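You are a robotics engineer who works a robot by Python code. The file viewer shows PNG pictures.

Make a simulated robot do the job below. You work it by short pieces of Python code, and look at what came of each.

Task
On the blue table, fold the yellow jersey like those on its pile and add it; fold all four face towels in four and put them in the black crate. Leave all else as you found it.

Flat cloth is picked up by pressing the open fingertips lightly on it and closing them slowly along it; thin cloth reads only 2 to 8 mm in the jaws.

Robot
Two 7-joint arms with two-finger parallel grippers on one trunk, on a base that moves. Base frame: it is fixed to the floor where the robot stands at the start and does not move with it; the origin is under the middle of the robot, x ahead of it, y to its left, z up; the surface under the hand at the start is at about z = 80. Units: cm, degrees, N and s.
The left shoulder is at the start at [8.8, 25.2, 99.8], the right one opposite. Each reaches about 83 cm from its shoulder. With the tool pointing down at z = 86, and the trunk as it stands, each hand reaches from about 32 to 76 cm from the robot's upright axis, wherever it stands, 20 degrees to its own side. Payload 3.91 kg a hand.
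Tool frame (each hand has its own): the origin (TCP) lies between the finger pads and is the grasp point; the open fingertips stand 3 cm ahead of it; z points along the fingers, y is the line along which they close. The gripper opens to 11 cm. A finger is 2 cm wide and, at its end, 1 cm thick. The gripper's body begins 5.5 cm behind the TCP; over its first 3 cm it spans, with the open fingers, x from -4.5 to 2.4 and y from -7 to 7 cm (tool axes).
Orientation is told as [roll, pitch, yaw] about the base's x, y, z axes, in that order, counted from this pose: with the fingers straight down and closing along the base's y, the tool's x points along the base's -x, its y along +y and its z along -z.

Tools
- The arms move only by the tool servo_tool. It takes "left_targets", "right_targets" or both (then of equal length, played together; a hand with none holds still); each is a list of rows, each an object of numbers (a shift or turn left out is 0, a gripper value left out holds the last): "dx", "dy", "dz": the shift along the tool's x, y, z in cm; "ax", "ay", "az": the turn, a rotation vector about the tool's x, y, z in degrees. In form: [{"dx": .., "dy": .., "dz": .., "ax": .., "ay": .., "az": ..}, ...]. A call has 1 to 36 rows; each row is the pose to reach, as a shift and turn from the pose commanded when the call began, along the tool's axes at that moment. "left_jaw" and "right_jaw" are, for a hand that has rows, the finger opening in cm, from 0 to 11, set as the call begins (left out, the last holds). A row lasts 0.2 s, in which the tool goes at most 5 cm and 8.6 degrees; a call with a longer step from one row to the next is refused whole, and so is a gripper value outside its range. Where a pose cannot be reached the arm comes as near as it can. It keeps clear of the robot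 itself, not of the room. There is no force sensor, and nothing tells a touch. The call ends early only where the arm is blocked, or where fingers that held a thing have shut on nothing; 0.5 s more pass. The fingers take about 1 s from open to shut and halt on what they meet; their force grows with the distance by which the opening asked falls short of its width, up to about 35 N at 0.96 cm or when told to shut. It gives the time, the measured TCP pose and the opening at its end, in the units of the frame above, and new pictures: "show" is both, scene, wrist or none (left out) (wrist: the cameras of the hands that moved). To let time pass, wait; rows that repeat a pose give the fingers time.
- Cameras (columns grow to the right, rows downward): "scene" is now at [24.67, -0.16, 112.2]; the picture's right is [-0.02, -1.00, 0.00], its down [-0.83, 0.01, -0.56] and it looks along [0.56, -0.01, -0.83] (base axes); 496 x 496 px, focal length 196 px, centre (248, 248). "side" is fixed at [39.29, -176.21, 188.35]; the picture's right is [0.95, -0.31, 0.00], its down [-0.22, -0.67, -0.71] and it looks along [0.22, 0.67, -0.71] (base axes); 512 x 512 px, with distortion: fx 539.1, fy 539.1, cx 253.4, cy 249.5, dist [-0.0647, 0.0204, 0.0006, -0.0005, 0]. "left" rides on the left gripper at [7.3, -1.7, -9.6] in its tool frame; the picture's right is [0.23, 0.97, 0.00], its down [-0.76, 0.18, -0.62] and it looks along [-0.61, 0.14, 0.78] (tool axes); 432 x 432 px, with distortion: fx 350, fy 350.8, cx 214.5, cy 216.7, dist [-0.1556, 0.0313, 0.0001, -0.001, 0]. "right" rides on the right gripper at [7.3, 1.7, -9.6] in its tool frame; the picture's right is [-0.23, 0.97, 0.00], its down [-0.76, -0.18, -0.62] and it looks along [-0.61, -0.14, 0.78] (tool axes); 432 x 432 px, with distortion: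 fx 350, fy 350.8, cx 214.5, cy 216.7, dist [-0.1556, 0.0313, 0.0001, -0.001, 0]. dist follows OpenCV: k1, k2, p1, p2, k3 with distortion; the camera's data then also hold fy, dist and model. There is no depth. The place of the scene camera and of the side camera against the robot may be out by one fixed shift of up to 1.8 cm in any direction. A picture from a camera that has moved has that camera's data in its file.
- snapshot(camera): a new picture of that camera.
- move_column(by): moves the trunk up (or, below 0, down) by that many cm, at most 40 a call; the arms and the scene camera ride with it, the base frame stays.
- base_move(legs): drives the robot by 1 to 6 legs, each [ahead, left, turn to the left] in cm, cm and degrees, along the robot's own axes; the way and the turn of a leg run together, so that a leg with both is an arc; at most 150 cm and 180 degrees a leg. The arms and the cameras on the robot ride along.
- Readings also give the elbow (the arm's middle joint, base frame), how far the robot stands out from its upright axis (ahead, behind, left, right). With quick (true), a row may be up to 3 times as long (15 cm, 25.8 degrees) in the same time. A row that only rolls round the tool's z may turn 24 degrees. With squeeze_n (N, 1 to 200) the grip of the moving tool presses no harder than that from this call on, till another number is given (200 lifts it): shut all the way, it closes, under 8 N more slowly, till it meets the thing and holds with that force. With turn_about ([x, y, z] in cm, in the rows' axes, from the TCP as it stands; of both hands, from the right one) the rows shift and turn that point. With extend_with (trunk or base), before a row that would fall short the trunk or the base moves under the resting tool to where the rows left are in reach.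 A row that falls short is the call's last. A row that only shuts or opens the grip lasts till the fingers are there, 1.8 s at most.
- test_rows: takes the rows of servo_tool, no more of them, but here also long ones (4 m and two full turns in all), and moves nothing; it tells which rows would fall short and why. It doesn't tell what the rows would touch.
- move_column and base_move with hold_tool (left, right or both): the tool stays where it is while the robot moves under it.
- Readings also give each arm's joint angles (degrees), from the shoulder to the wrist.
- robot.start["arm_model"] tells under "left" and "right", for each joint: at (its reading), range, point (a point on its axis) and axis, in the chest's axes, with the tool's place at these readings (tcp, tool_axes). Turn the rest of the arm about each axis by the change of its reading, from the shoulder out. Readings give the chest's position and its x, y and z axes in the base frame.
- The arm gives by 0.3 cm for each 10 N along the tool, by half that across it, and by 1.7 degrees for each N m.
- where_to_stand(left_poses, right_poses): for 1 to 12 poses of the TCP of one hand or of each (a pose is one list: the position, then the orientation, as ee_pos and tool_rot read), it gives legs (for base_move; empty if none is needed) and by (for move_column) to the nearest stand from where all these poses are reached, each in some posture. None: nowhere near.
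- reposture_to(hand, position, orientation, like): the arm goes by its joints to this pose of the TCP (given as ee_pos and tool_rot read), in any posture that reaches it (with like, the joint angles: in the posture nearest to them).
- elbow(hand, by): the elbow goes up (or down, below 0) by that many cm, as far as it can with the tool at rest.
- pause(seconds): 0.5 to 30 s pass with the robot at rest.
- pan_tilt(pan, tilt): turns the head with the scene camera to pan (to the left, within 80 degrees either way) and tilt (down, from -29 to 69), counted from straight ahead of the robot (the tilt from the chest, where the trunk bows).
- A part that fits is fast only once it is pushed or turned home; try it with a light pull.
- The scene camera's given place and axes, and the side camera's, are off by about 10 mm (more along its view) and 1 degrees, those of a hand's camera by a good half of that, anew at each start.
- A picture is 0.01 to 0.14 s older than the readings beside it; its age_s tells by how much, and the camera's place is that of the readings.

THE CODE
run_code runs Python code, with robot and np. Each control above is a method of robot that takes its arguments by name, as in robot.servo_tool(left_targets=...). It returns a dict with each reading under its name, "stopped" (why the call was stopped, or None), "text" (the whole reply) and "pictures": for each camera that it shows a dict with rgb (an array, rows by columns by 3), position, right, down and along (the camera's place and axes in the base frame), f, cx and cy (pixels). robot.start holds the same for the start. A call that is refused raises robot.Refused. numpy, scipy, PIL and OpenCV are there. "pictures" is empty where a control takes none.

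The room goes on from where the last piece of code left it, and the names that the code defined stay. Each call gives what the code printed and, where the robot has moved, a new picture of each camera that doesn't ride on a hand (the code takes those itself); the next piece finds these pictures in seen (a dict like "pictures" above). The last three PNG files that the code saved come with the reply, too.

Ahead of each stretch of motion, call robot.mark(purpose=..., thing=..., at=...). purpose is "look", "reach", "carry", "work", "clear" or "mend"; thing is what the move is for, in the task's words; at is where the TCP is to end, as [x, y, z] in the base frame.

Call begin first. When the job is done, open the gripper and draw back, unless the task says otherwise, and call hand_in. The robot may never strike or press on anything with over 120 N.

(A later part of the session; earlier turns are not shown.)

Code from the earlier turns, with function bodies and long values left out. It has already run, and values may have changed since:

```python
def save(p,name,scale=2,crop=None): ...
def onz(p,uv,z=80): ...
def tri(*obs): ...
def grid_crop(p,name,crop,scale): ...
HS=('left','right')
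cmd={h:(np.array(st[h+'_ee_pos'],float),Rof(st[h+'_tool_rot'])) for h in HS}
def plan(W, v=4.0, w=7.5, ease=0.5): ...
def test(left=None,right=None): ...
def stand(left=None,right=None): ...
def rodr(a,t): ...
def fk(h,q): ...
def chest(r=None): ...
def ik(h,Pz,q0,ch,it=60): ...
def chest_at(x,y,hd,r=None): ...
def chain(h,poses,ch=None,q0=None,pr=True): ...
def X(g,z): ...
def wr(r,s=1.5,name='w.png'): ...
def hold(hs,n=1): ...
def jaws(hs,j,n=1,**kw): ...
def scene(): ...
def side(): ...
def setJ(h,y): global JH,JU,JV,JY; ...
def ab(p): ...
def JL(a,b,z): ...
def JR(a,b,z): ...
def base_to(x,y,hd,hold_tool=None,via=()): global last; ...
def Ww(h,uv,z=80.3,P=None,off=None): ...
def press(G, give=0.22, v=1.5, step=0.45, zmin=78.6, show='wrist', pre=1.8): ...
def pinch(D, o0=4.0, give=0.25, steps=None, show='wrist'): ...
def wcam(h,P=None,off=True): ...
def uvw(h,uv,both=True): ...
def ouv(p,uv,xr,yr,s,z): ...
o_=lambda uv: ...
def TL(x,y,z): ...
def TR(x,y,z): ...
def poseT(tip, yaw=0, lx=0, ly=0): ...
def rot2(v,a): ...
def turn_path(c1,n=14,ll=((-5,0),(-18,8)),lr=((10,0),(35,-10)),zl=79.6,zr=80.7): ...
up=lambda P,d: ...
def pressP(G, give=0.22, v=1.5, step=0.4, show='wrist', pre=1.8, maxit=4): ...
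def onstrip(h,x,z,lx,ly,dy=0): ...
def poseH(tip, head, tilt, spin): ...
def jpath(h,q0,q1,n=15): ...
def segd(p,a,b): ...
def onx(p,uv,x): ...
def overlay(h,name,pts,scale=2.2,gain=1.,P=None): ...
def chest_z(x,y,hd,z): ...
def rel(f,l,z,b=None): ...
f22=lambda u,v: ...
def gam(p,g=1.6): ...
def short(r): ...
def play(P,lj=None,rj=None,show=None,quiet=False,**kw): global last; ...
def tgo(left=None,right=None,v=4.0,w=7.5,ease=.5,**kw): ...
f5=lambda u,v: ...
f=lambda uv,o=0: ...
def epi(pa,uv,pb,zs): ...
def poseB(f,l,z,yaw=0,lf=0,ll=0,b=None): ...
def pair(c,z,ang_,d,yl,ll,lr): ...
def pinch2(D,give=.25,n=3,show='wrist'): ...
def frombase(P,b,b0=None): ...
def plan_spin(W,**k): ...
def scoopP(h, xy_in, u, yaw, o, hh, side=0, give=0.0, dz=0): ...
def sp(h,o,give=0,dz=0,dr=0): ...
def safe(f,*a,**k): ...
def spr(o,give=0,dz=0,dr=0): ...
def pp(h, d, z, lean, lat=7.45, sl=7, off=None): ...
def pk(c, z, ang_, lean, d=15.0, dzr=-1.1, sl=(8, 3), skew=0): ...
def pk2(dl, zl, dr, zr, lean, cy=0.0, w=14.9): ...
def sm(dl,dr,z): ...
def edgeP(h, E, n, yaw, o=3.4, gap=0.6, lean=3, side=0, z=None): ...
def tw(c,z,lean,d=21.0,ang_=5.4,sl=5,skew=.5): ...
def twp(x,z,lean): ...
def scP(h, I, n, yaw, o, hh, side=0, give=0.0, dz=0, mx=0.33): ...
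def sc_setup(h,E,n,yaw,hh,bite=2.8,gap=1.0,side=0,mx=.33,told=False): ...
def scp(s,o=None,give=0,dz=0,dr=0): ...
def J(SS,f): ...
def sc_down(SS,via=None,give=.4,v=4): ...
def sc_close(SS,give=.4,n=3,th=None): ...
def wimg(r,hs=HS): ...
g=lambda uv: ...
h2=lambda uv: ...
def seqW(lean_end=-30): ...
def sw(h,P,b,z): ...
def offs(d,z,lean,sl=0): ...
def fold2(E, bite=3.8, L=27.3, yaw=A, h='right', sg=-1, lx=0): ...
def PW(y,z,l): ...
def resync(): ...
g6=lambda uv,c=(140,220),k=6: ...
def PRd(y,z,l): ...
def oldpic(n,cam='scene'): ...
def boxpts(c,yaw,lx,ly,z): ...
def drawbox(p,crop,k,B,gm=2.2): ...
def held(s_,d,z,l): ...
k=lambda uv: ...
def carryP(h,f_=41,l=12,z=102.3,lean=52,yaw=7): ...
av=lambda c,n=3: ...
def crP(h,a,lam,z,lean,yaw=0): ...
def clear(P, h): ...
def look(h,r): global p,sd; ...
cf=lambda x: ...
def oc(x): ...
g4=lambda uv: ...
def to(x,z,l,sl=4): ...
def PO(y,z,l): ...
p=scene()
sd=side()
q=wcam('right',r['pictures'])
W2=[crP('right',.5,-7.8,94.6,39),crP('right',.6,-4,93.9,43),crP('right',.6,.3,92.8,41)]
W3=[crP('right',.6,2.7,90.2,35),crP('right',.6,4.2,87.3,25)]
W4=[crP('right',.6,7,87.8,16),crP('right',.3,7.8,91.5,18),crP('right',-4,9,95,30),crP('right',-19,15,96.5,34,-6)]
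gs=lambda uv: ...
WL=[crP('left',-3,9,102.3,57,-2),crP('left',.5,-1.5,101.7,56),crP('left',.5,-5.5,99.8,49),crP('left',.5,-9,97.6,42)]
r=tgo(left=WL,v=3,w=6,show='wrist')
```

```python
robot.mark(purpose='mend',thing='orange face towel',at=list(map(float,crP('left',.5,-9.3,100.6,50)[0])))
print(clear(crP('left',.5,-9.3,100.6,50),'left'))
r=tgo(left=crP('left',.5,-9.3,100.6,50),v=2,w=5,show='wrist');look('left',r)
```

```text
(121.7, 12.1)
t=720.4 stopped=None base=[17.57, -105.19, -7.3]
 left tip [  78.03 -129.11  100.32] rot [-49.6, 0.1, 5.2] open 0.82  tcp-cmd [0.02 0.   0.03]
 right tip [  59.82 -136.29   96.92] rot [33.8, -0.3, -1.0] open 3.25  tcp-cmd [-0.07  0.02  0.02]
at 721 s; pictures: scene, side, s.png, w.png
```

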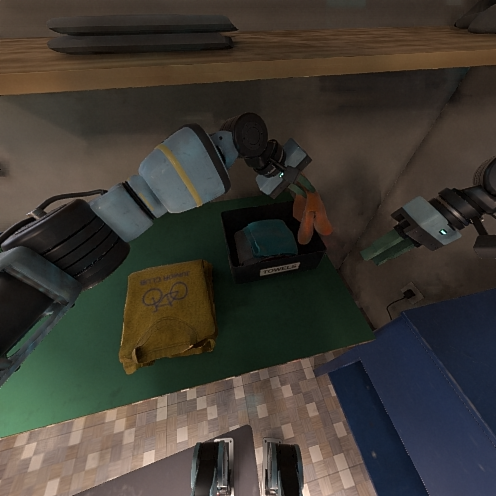

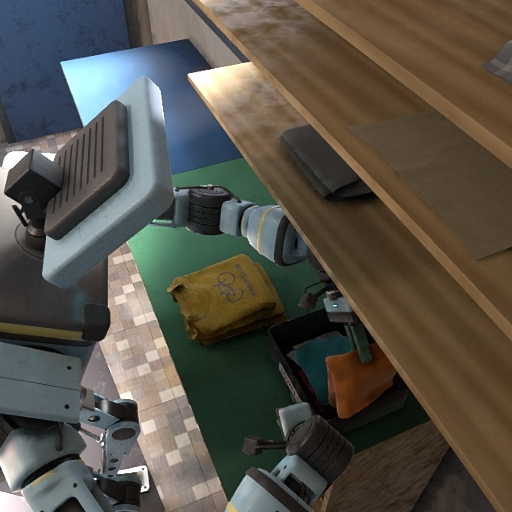

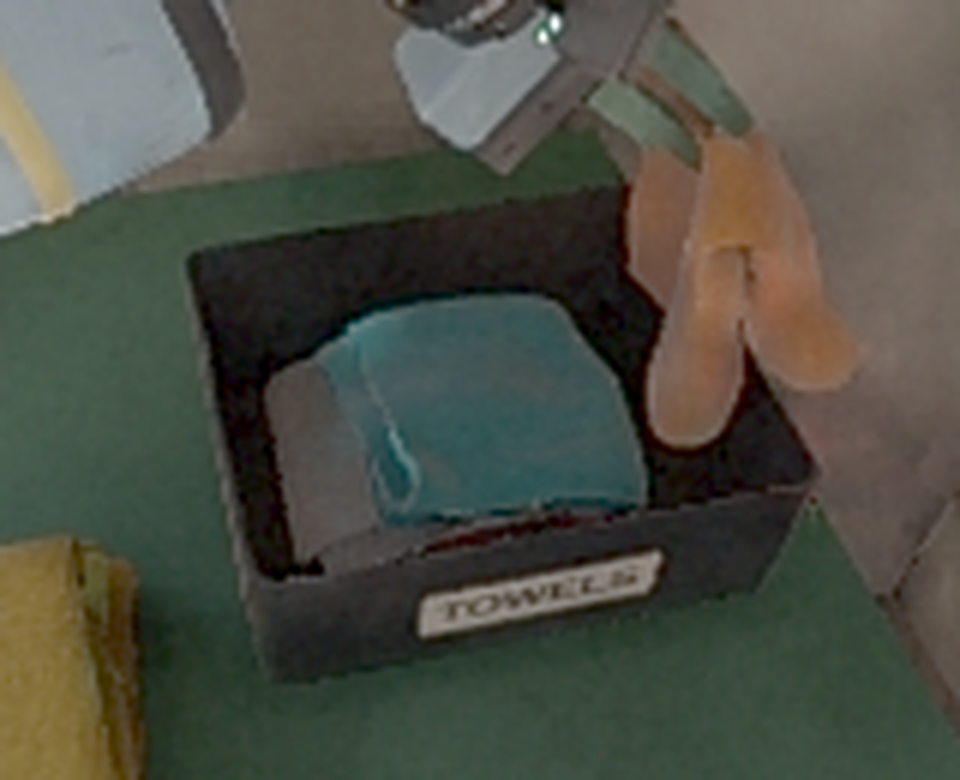

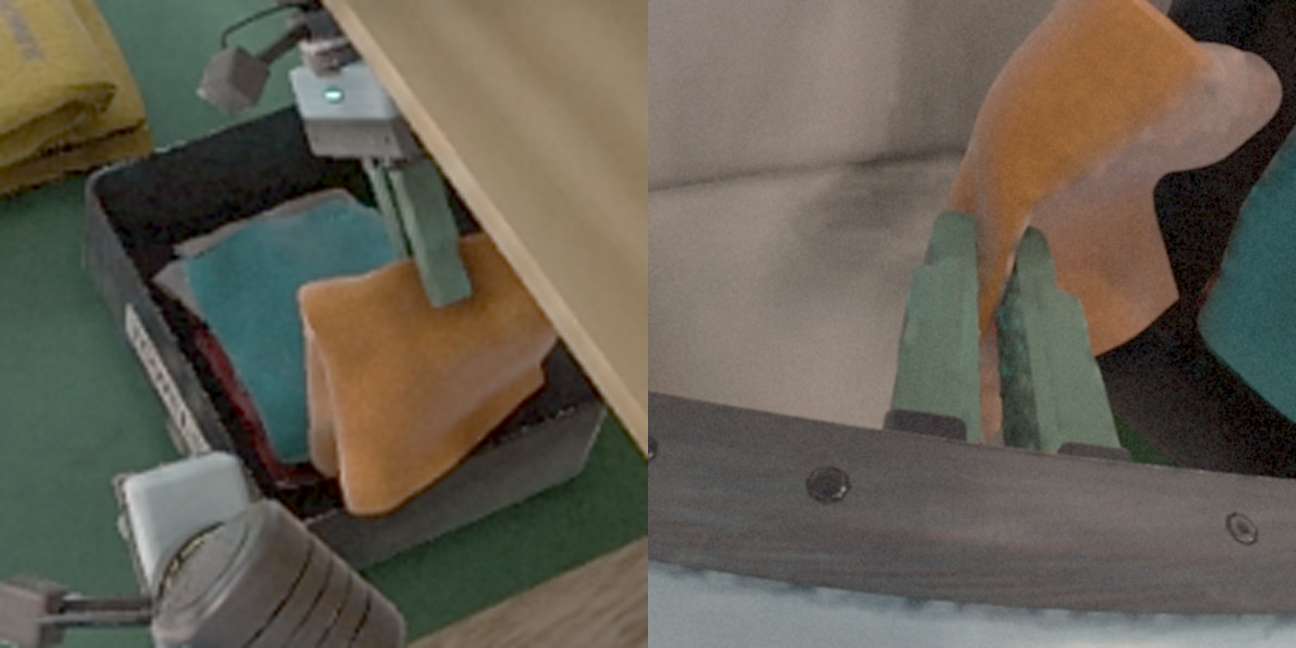

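```python
robot.mark(purpose='carry',thing='orange face towel',at=list(map(float,crP('left',.3,4.3,90,28)[0])))
W2=[crP('left',.4,-9,96.3,46),crP('left',.3,-5,95.5,47),crP('left',.2,-.8,94.4,44)]
r=tgo(left=W2,v=1.8,w=5,show='wrist');look('left',r)
```

```text
t=724.1 stopped=None base=[17.57, -105.19, -7.3]
 left tip [  77.   -120.66   94.06] rot [-44.1, 0.0, 5.1] open 0.82  tcp-cmd [ 0.02  0.02 -0.05]
 right tip [  59.82 -136.27   96.93] rot [33.8, -0.3, -1.0] open 3.25  tcp-cmd [-0.07  0.04  0.03]
at 724 s; pictures: scene, side, s.png, w.png
```

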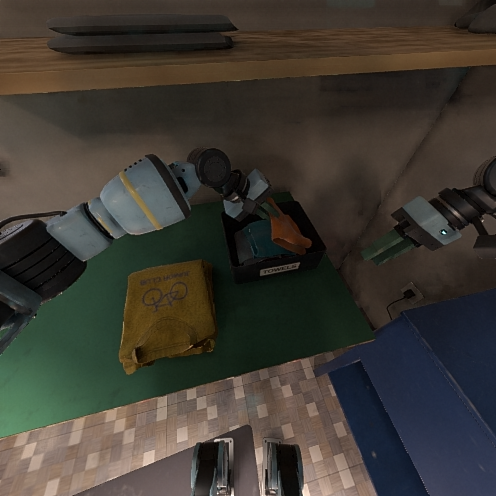

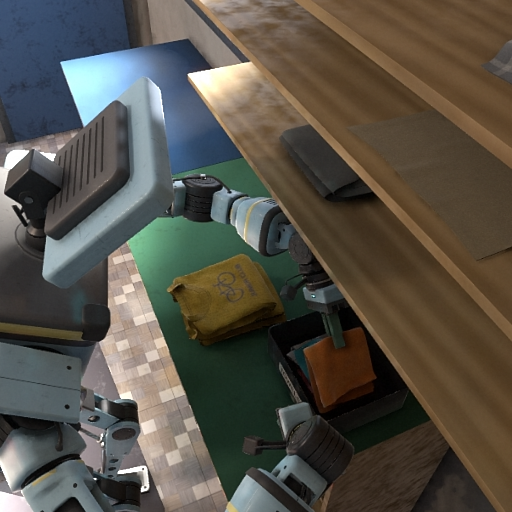

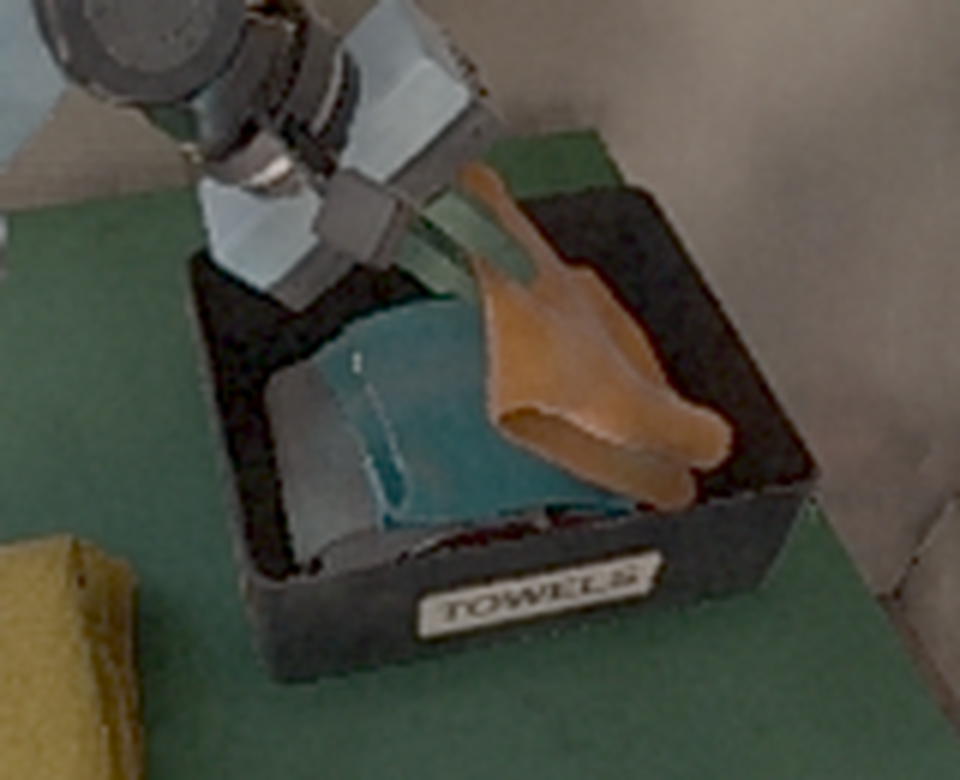

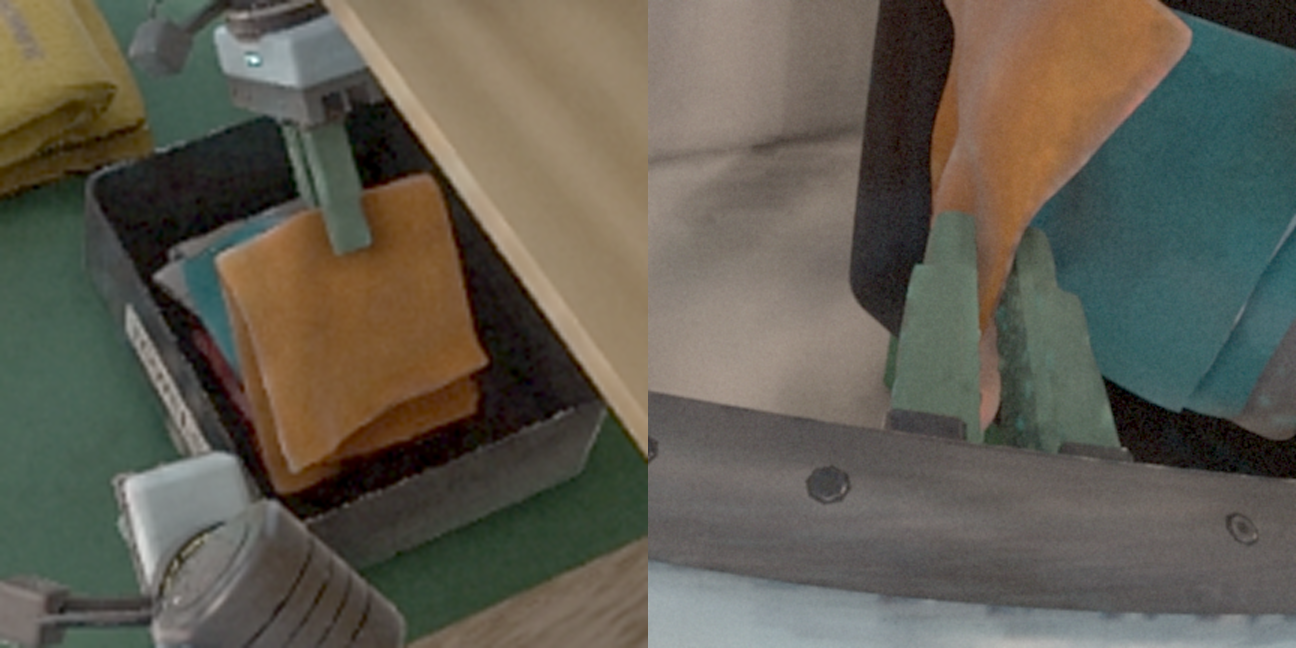

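```python
W3=[crP('left',.2,2,92.4,40),crP('left',.2,3.9,90.3,36)]
W4=[crP('left',.2,7.5,90.8,34),crP('left',-.5,9.5,93.5,36),crP('left',-6,11.5,96,38),crP('left',-19,15,97,38,-8)]
print([clear(P_,'left') for P_ in plan({'left':W3+W4},2)['left']]);print(test(left=W3+W4))
r=tgo(left=W3,v=1.8,w=5,quiet=True)
robot.mark(purpose='clear',thing='orange face towel',at=list(map(float,W4[-1][0])))
r=safe(jaws,['left'],2.8,quiet=True)
r=tgo(left=W4,v=3,w=6,show='wrist');look('left',r)
```

```text
[(117.0, 5.7), (116.6, 5.0), (116.0, 4.4), (115.1, 3.8), (115.4, 5.0), (116.0, 6.6), (117.4, 8.7), (118.7, 10.4), (119.7, 11.7), (120.3, 12.7), (120.5, 13.3), (120.8, 13.8), (121.0, 14.2), (121.1, 14.6), (121.2, 14.9), (121.3, 15.1), (121.3, 15.3), (121.3, 15.4)]
every row is in reach
t=728.4 stopped=None base=[17.57, -105.19, -7.3]
 left tip [  56.47 -106.57   96.7 ] rot [-38.0, -0.2, -2.8] open 2.82  tcp-cmd [-0.01  0.05 -0.  ]
 right tip [  59.81 -136.27   96.95] rot [33.8, -0.3, -1.0] open 3.25  tcp-cmd [-0.08  0.04  0.05]
at 728 s; pictures: scene, side, s.png, w.png
```

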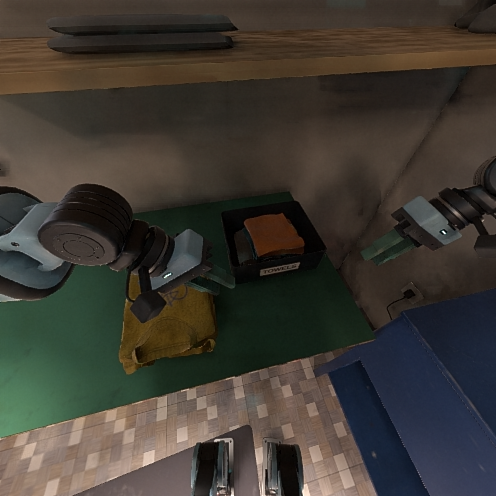

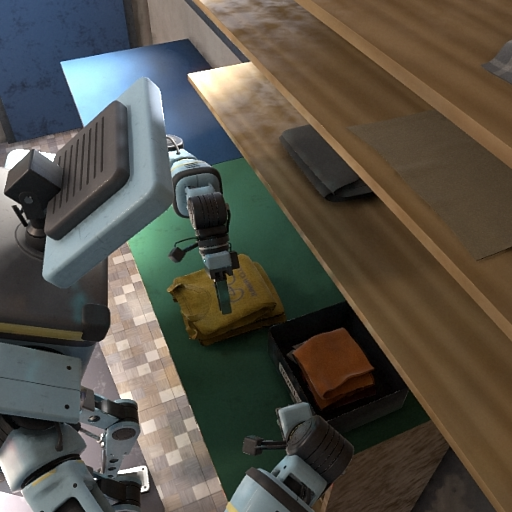

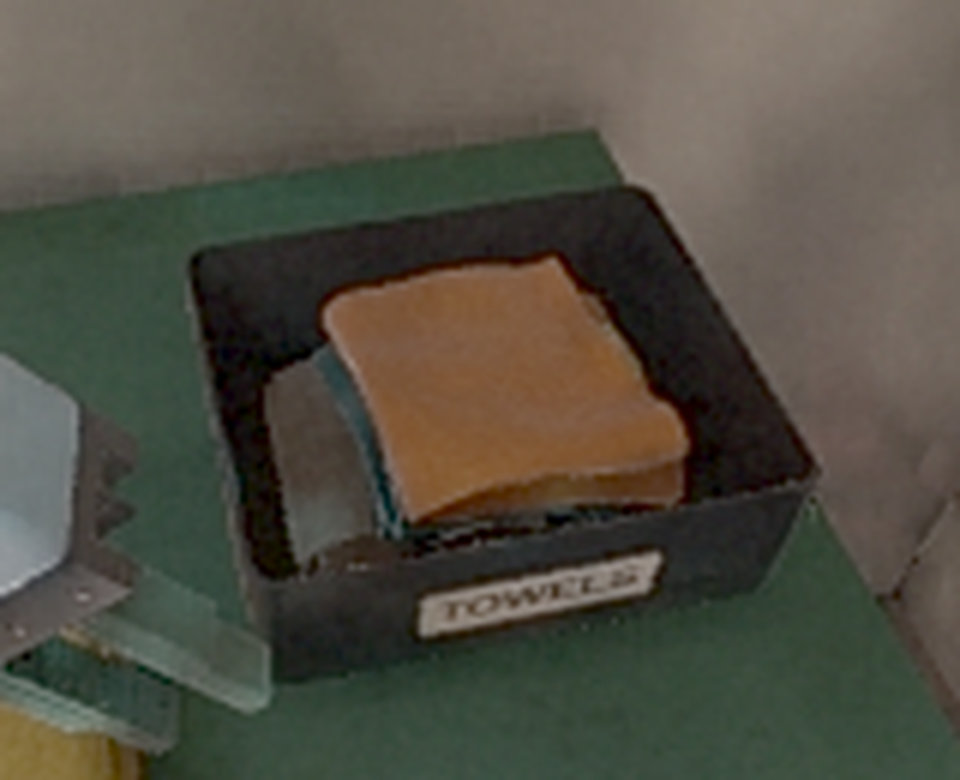

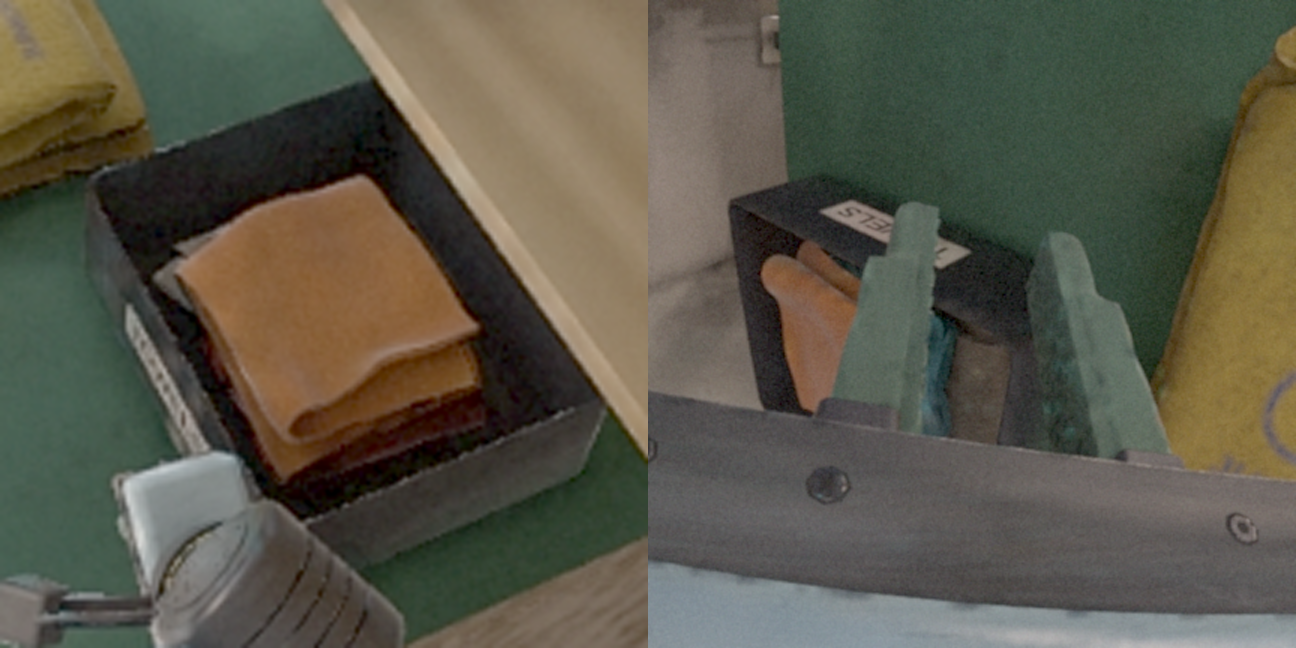

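```python
p['rgb']=av('scene',4);sd['rgb']=av('side',4)
for nm,a,b in [('near left',(410,518),(180,272)),('far left',(326,303),(365,178)),('far right top',(556,258),(479,328)),('far right low',(600,297),(480,385)),('near right top',(686,440),(293,430)),('near right low',(681,497),(281,480))]:
    x,e=tri((p,g6(a,(190,170))),(sd,gs(b)));print(nm,cf(x),np.round(e,2))
PW_={h:robot.snapshot(camera=h)['pictures'][h] for h in HS}
for h in HS: PW_[h]['rgb']=av(h,4)
save(np.hstack([gam(PW_['left'],2)[90:300,30:240],gam(PW_['right'],2)[40:250,200:410]]),'w.png',3.5)
grid_crop(dict(rgb=gam(sd,1.9)),'c.png',(265,300,410,440),7)
grid_crop(dict(rgb=gam(p,2.0)),'a.png',(215,195,335,290),9)
```

```text
near left [-7.4  5.4 87.7] [0.15 0.15]
far left [ 5.7  6.4 88.8] [0.16 0.16]
far right top [ 6.2 -5.8 89. ] [0.06 0.06]
far right low [ 5.2 -8.1 86.9] [0.04 0.04]
near right top [-6.9 -7.4 89.2] [0.02 0.02]
near right low [-7.4 -8.  85.2] [0.21 0.21]
at 728 s; pictures: w.png, c.png, a.png
```

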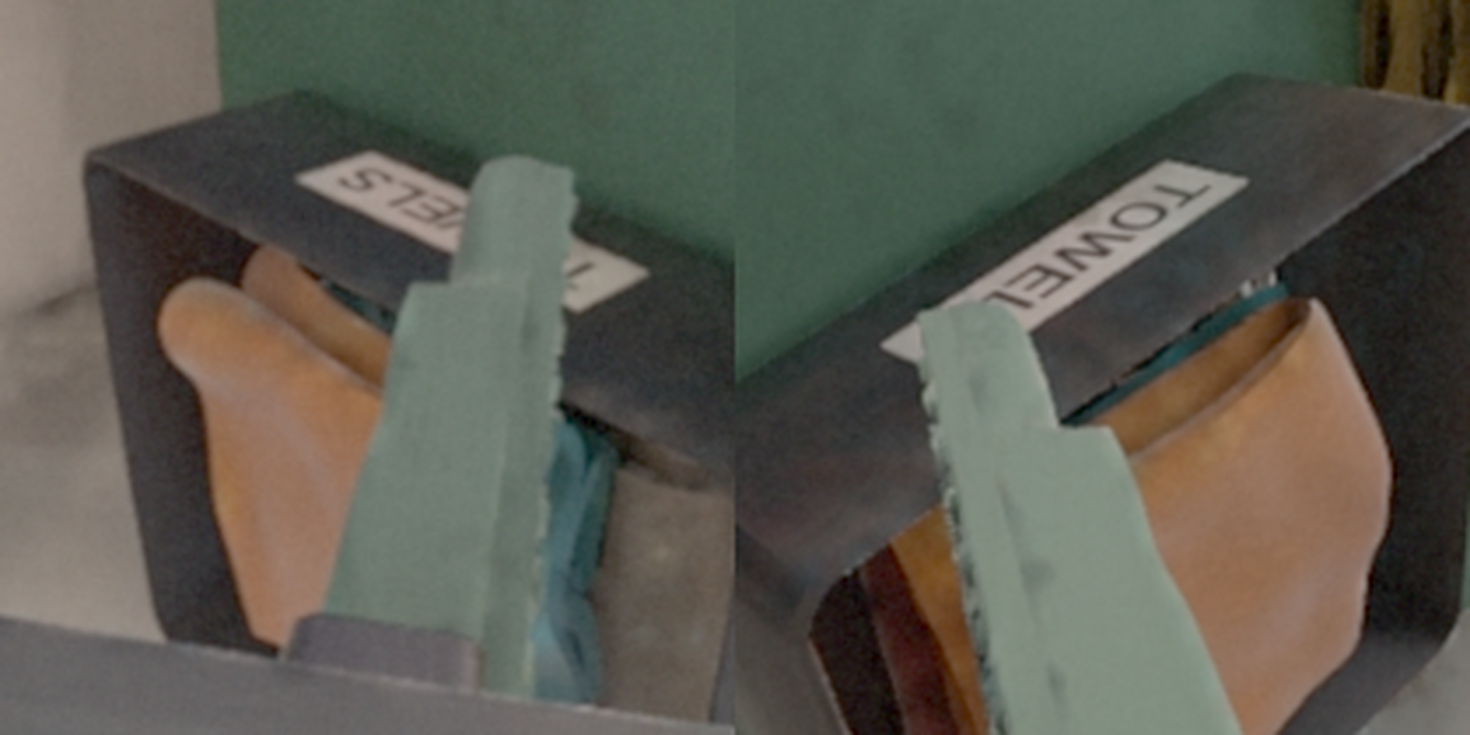

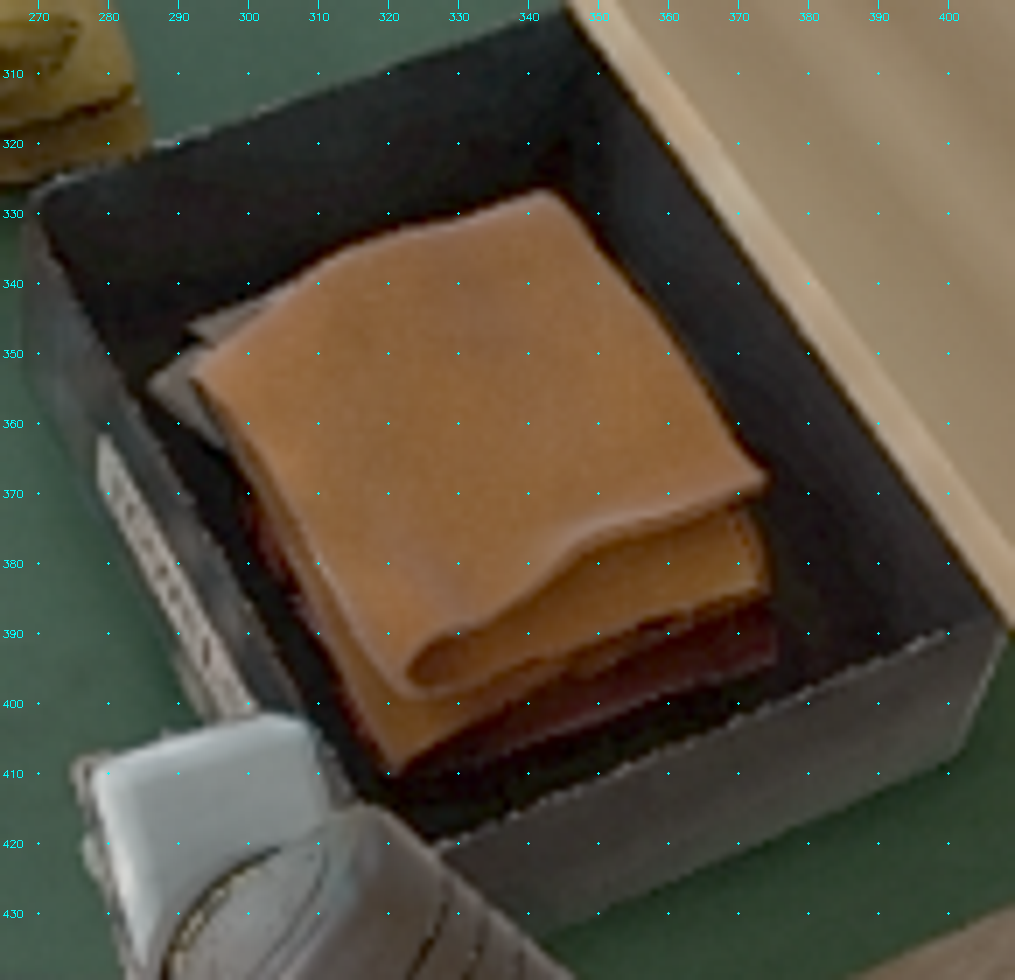

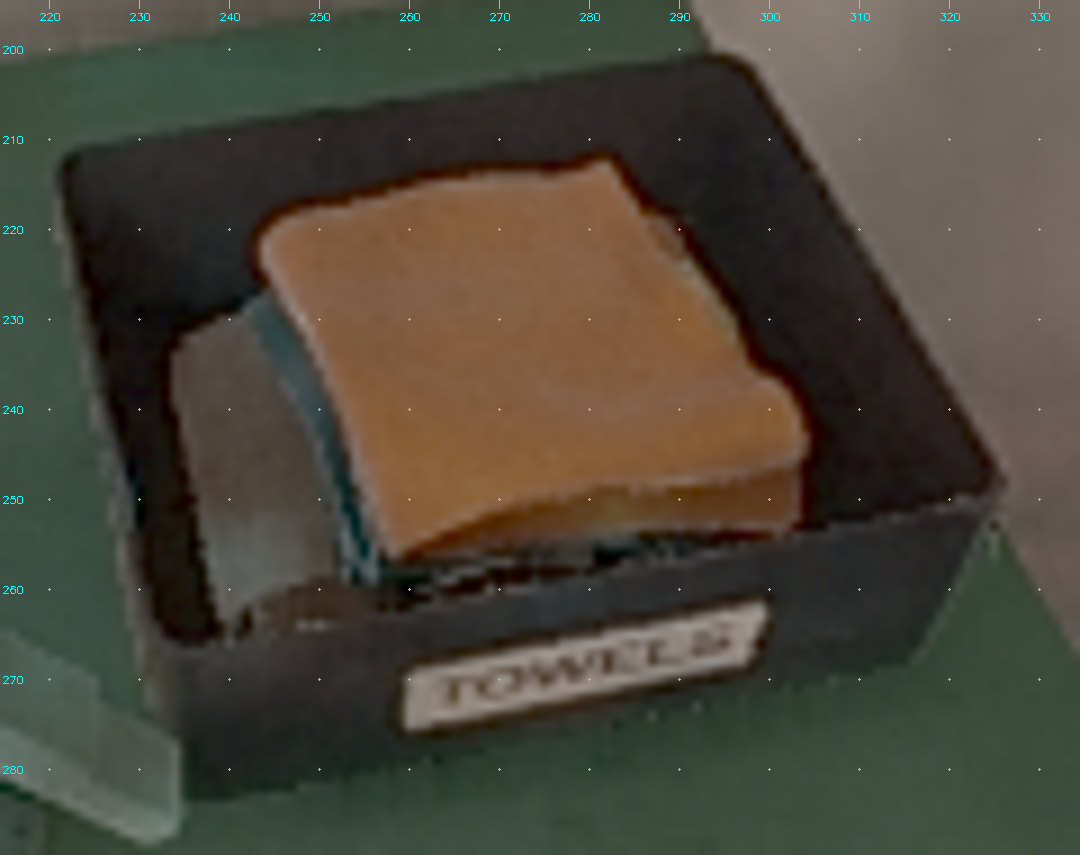

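```python
from PIL import Image
ims=[]
for cam in ['scene','side','left','right']:
    r=robot.snapshot(camera=cam)
    p=r['pictures'][cam]
    ims.append(Image.fromarray(p['rgb']))
ims[0].resize((992,992),Image.LANCZOS).save('f_scene.png')
ims[1].resize((1024,1024),Image.LANCZOS).save('f_side.png')
W=Image.new('RGB',(864,432));W.paste(ims[2],(0,0));W.paste(ims[3],(432,0));W.resize((1296,648),Image.LANCZOS).save('f_w.png')
print(r['text'])
```

```text
taken
at 728 s; pictures: f_scene.png, f_side.png, f_w.png
```

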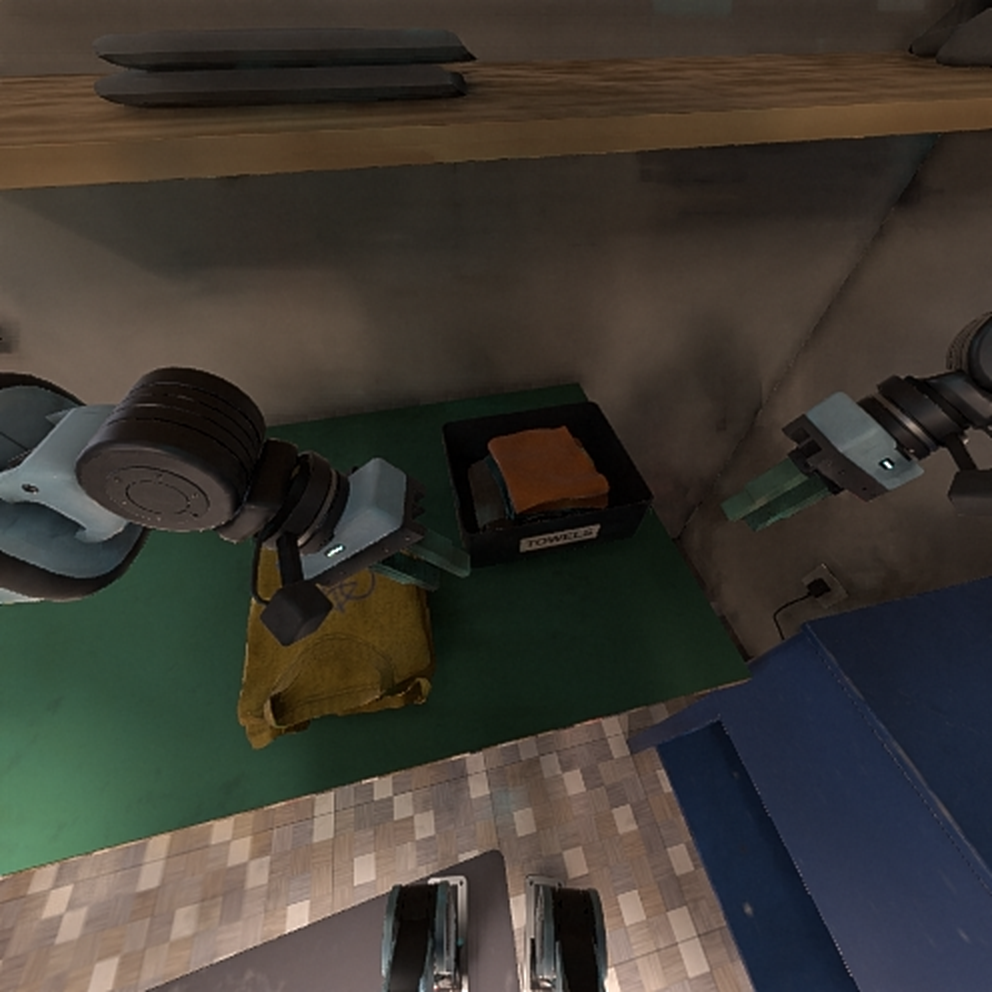

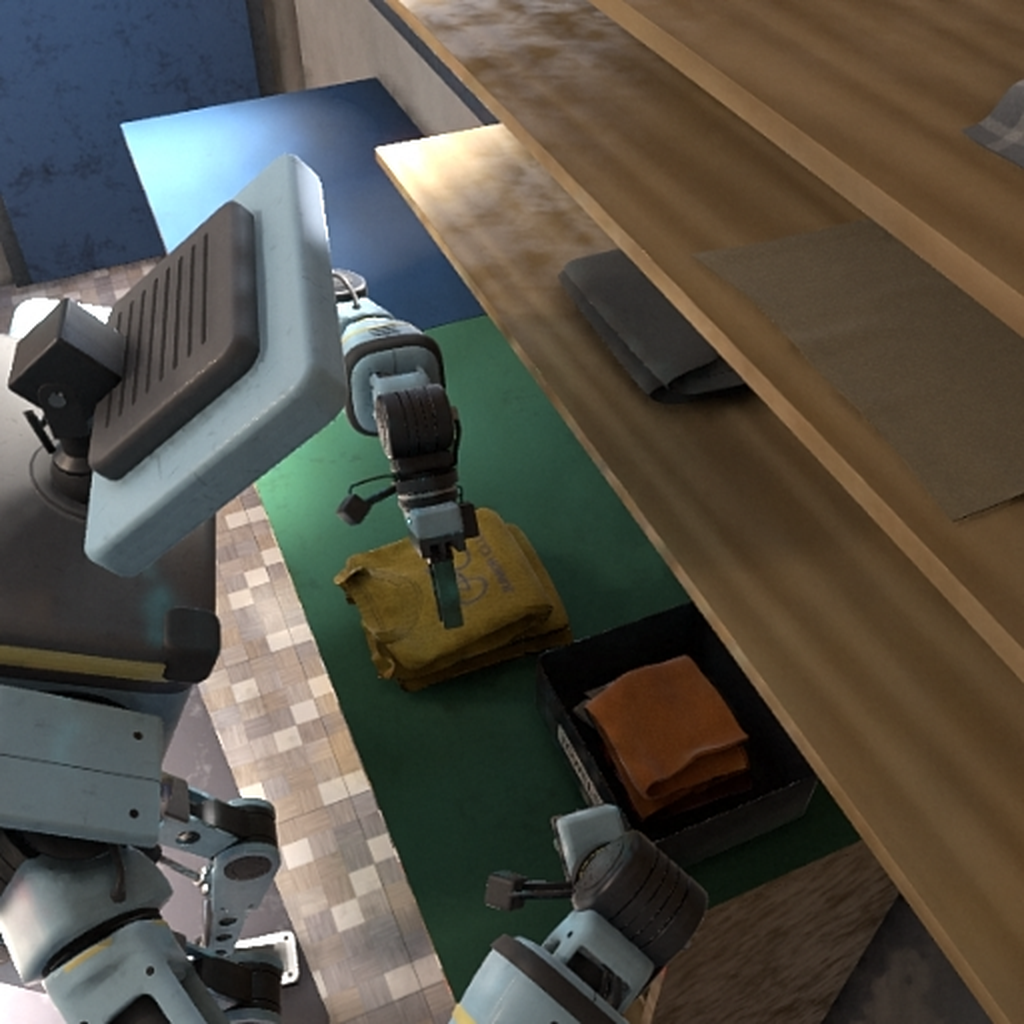

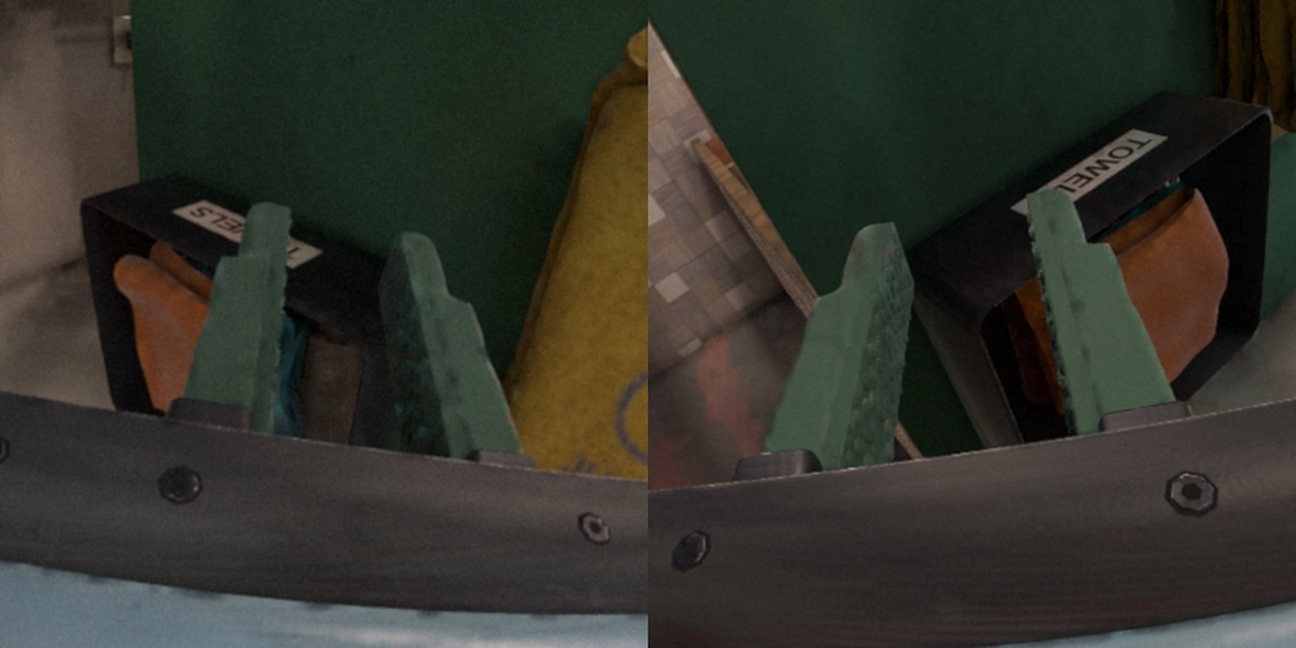

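```python
import inspect
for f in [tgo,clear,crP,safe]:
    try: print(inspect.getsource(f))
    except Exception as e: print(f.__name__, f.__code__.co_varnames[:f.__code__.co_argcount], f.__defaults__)
r=robot.snapshot(camera='scene')
print([k for k in r.keys()])
print(r['text'])
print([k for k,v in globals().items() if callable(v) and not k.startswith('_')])
```

```text
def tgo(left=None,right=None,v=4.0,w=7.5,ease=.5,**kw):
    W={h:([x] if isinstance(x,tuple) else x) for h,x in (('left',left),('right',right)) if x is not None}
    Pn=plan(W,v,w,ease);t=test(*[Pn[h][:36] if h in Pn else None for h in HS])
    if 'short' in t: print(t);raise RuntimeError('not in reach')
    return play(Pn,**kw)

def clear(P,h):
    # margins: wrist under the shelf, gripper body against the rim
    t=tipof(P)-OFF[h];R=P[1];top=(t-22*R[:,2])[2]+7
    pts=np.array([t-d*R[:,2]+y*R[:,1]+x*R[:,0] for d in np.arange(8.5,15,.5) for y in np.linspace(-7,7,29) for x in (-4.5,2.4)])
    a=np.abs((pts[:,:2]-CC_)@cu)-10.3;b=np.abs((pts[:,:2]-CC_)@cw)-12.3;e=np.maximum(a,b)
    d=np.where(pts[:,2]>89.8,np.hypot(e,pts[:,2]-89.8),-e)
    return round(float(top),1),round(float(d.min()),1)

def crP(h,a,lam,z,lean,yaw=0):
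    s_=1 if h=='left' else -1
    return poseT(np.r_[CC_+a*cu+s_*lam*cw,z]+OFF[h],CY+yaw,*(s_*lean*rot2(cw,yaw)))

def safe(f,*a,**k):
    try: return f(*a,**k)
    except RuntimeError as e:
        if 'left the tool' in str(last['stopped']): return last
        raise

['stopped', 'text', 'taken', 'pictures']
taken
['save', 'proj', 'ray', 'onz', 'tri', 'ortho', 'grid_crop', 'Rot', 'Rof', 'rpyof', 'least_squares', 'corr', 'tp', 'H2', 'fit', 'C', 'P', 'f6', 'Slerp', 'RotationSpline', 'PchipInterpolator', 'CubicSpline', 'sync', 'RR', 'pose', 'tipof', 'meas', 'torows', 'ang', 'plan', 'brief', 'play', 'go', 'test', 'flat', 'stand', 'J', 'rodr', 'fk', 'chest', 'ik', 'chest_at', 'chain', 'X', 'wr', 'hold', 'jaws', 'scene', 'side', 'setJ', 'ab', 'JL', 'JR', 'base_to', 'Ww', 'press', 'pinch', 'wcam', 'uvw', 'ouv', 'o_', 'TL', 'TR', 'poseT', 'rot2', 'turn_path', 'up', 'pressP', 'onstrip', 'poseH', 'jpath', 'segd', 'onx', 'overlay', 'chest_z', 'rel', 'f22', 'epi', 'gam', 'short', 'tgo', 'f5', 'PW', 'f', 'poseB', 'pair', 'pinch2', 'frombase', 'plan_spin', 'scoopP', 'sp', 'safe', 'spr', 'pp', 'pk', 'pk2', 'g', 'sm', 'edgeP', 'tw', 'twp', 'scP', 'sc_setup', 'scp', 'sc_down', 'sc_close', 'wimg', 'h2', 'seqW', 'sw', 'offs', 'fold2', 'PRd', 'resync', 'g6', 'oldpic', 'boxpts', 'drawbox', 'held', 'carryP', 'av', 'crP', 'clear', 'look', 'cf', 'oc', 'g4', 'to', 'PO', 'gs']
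at 728 s; pictures: none, as the robot has not moved
```

```python
PL=(cmd['left'][0]+np.array([-4.,2.,2.5]),cmd['left'][1])
PR=(cmd['right'][0]+np.array([-5.,0.,2.]),cmd['right'][1])
print(clear(PL,'left'),clear(PR,'right'))
assert clear(PL,'left')[0]<125 and clear(PR,'right')[0]<125
robot.mark(purpose='clear',thing='face towels in the black crate',at=[float(x) for x in PR[0]])
r=tgo(left=PL,right=PR,v=2.0,lj=8,rj=8)
print(r['text'])
```

```text
(123.8, 18.8) (123.7, 17.2)
t=729.6 stopped=None base=[17.57, -105.19, -7.3]
 left tip [  52.52 -104.58   99.19] rot [-37.9, -0.1, -2.8] open 8.03  tcp-cmd [ 0.05  0.03 -0.  ]
 right tip [  54.84 -136.32   98.91] rot [34.1, -0.1, -1.1] open 8.04  tcp-cmd [-0.05 -0.02  0.  ]
time_s: 729.6
left_ee_pos: [52.61, -102.74, 101.56]
left_tool_rot: [-37.9, -0.1, -2.8]
left_opening: 8.03
left_joint angles: [98.1, 48.7, -69.6, 138.0, 87.2, -65.3, 91.5]
left_elbow: [52.41, -61.0, 109.6]
right_ee_pos: [54.8, -138.0, 101.39]
right_tool_rot: [34.1, -0.1, -1.1]
right_opening: 8.04
right_joint angles: [78.1, 69.6, -43.5, 116.9, 111.4, -84.7, 37.9]
right_elbow: [28.41, -162.89, 109.19]
left joints allow a turn about the tool's z of: [260.0, -80.0]
right joints allow a turn about the tool's z of: [130.0, -210.0]
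trunk travel left (down, up): [-41.8, 9.6]
robot x, y, heading: [17.57, -105.19, -7.3]
stands out: [48.0, 28.0, 56.0, 63.0]
chest position: [21.44, -105.9, 116.42]
chest axes: [[0.8997, -0.1122, -0.4219], [0.1238, 0.9923, 0.0], [0.4186, -0.0523, 0.9067]]
head pan, tilt: [0.1, 52.1]
at 730 s; pictures: scene, side
```

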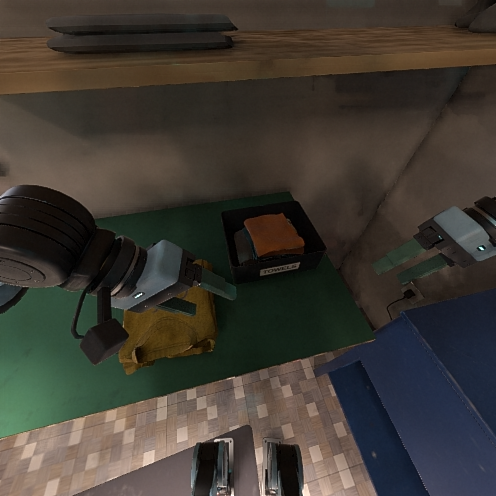

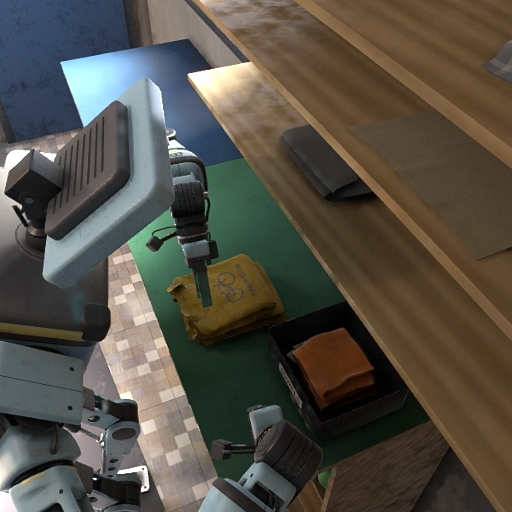

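Request:
hand_in()

```text
Handed in.
```

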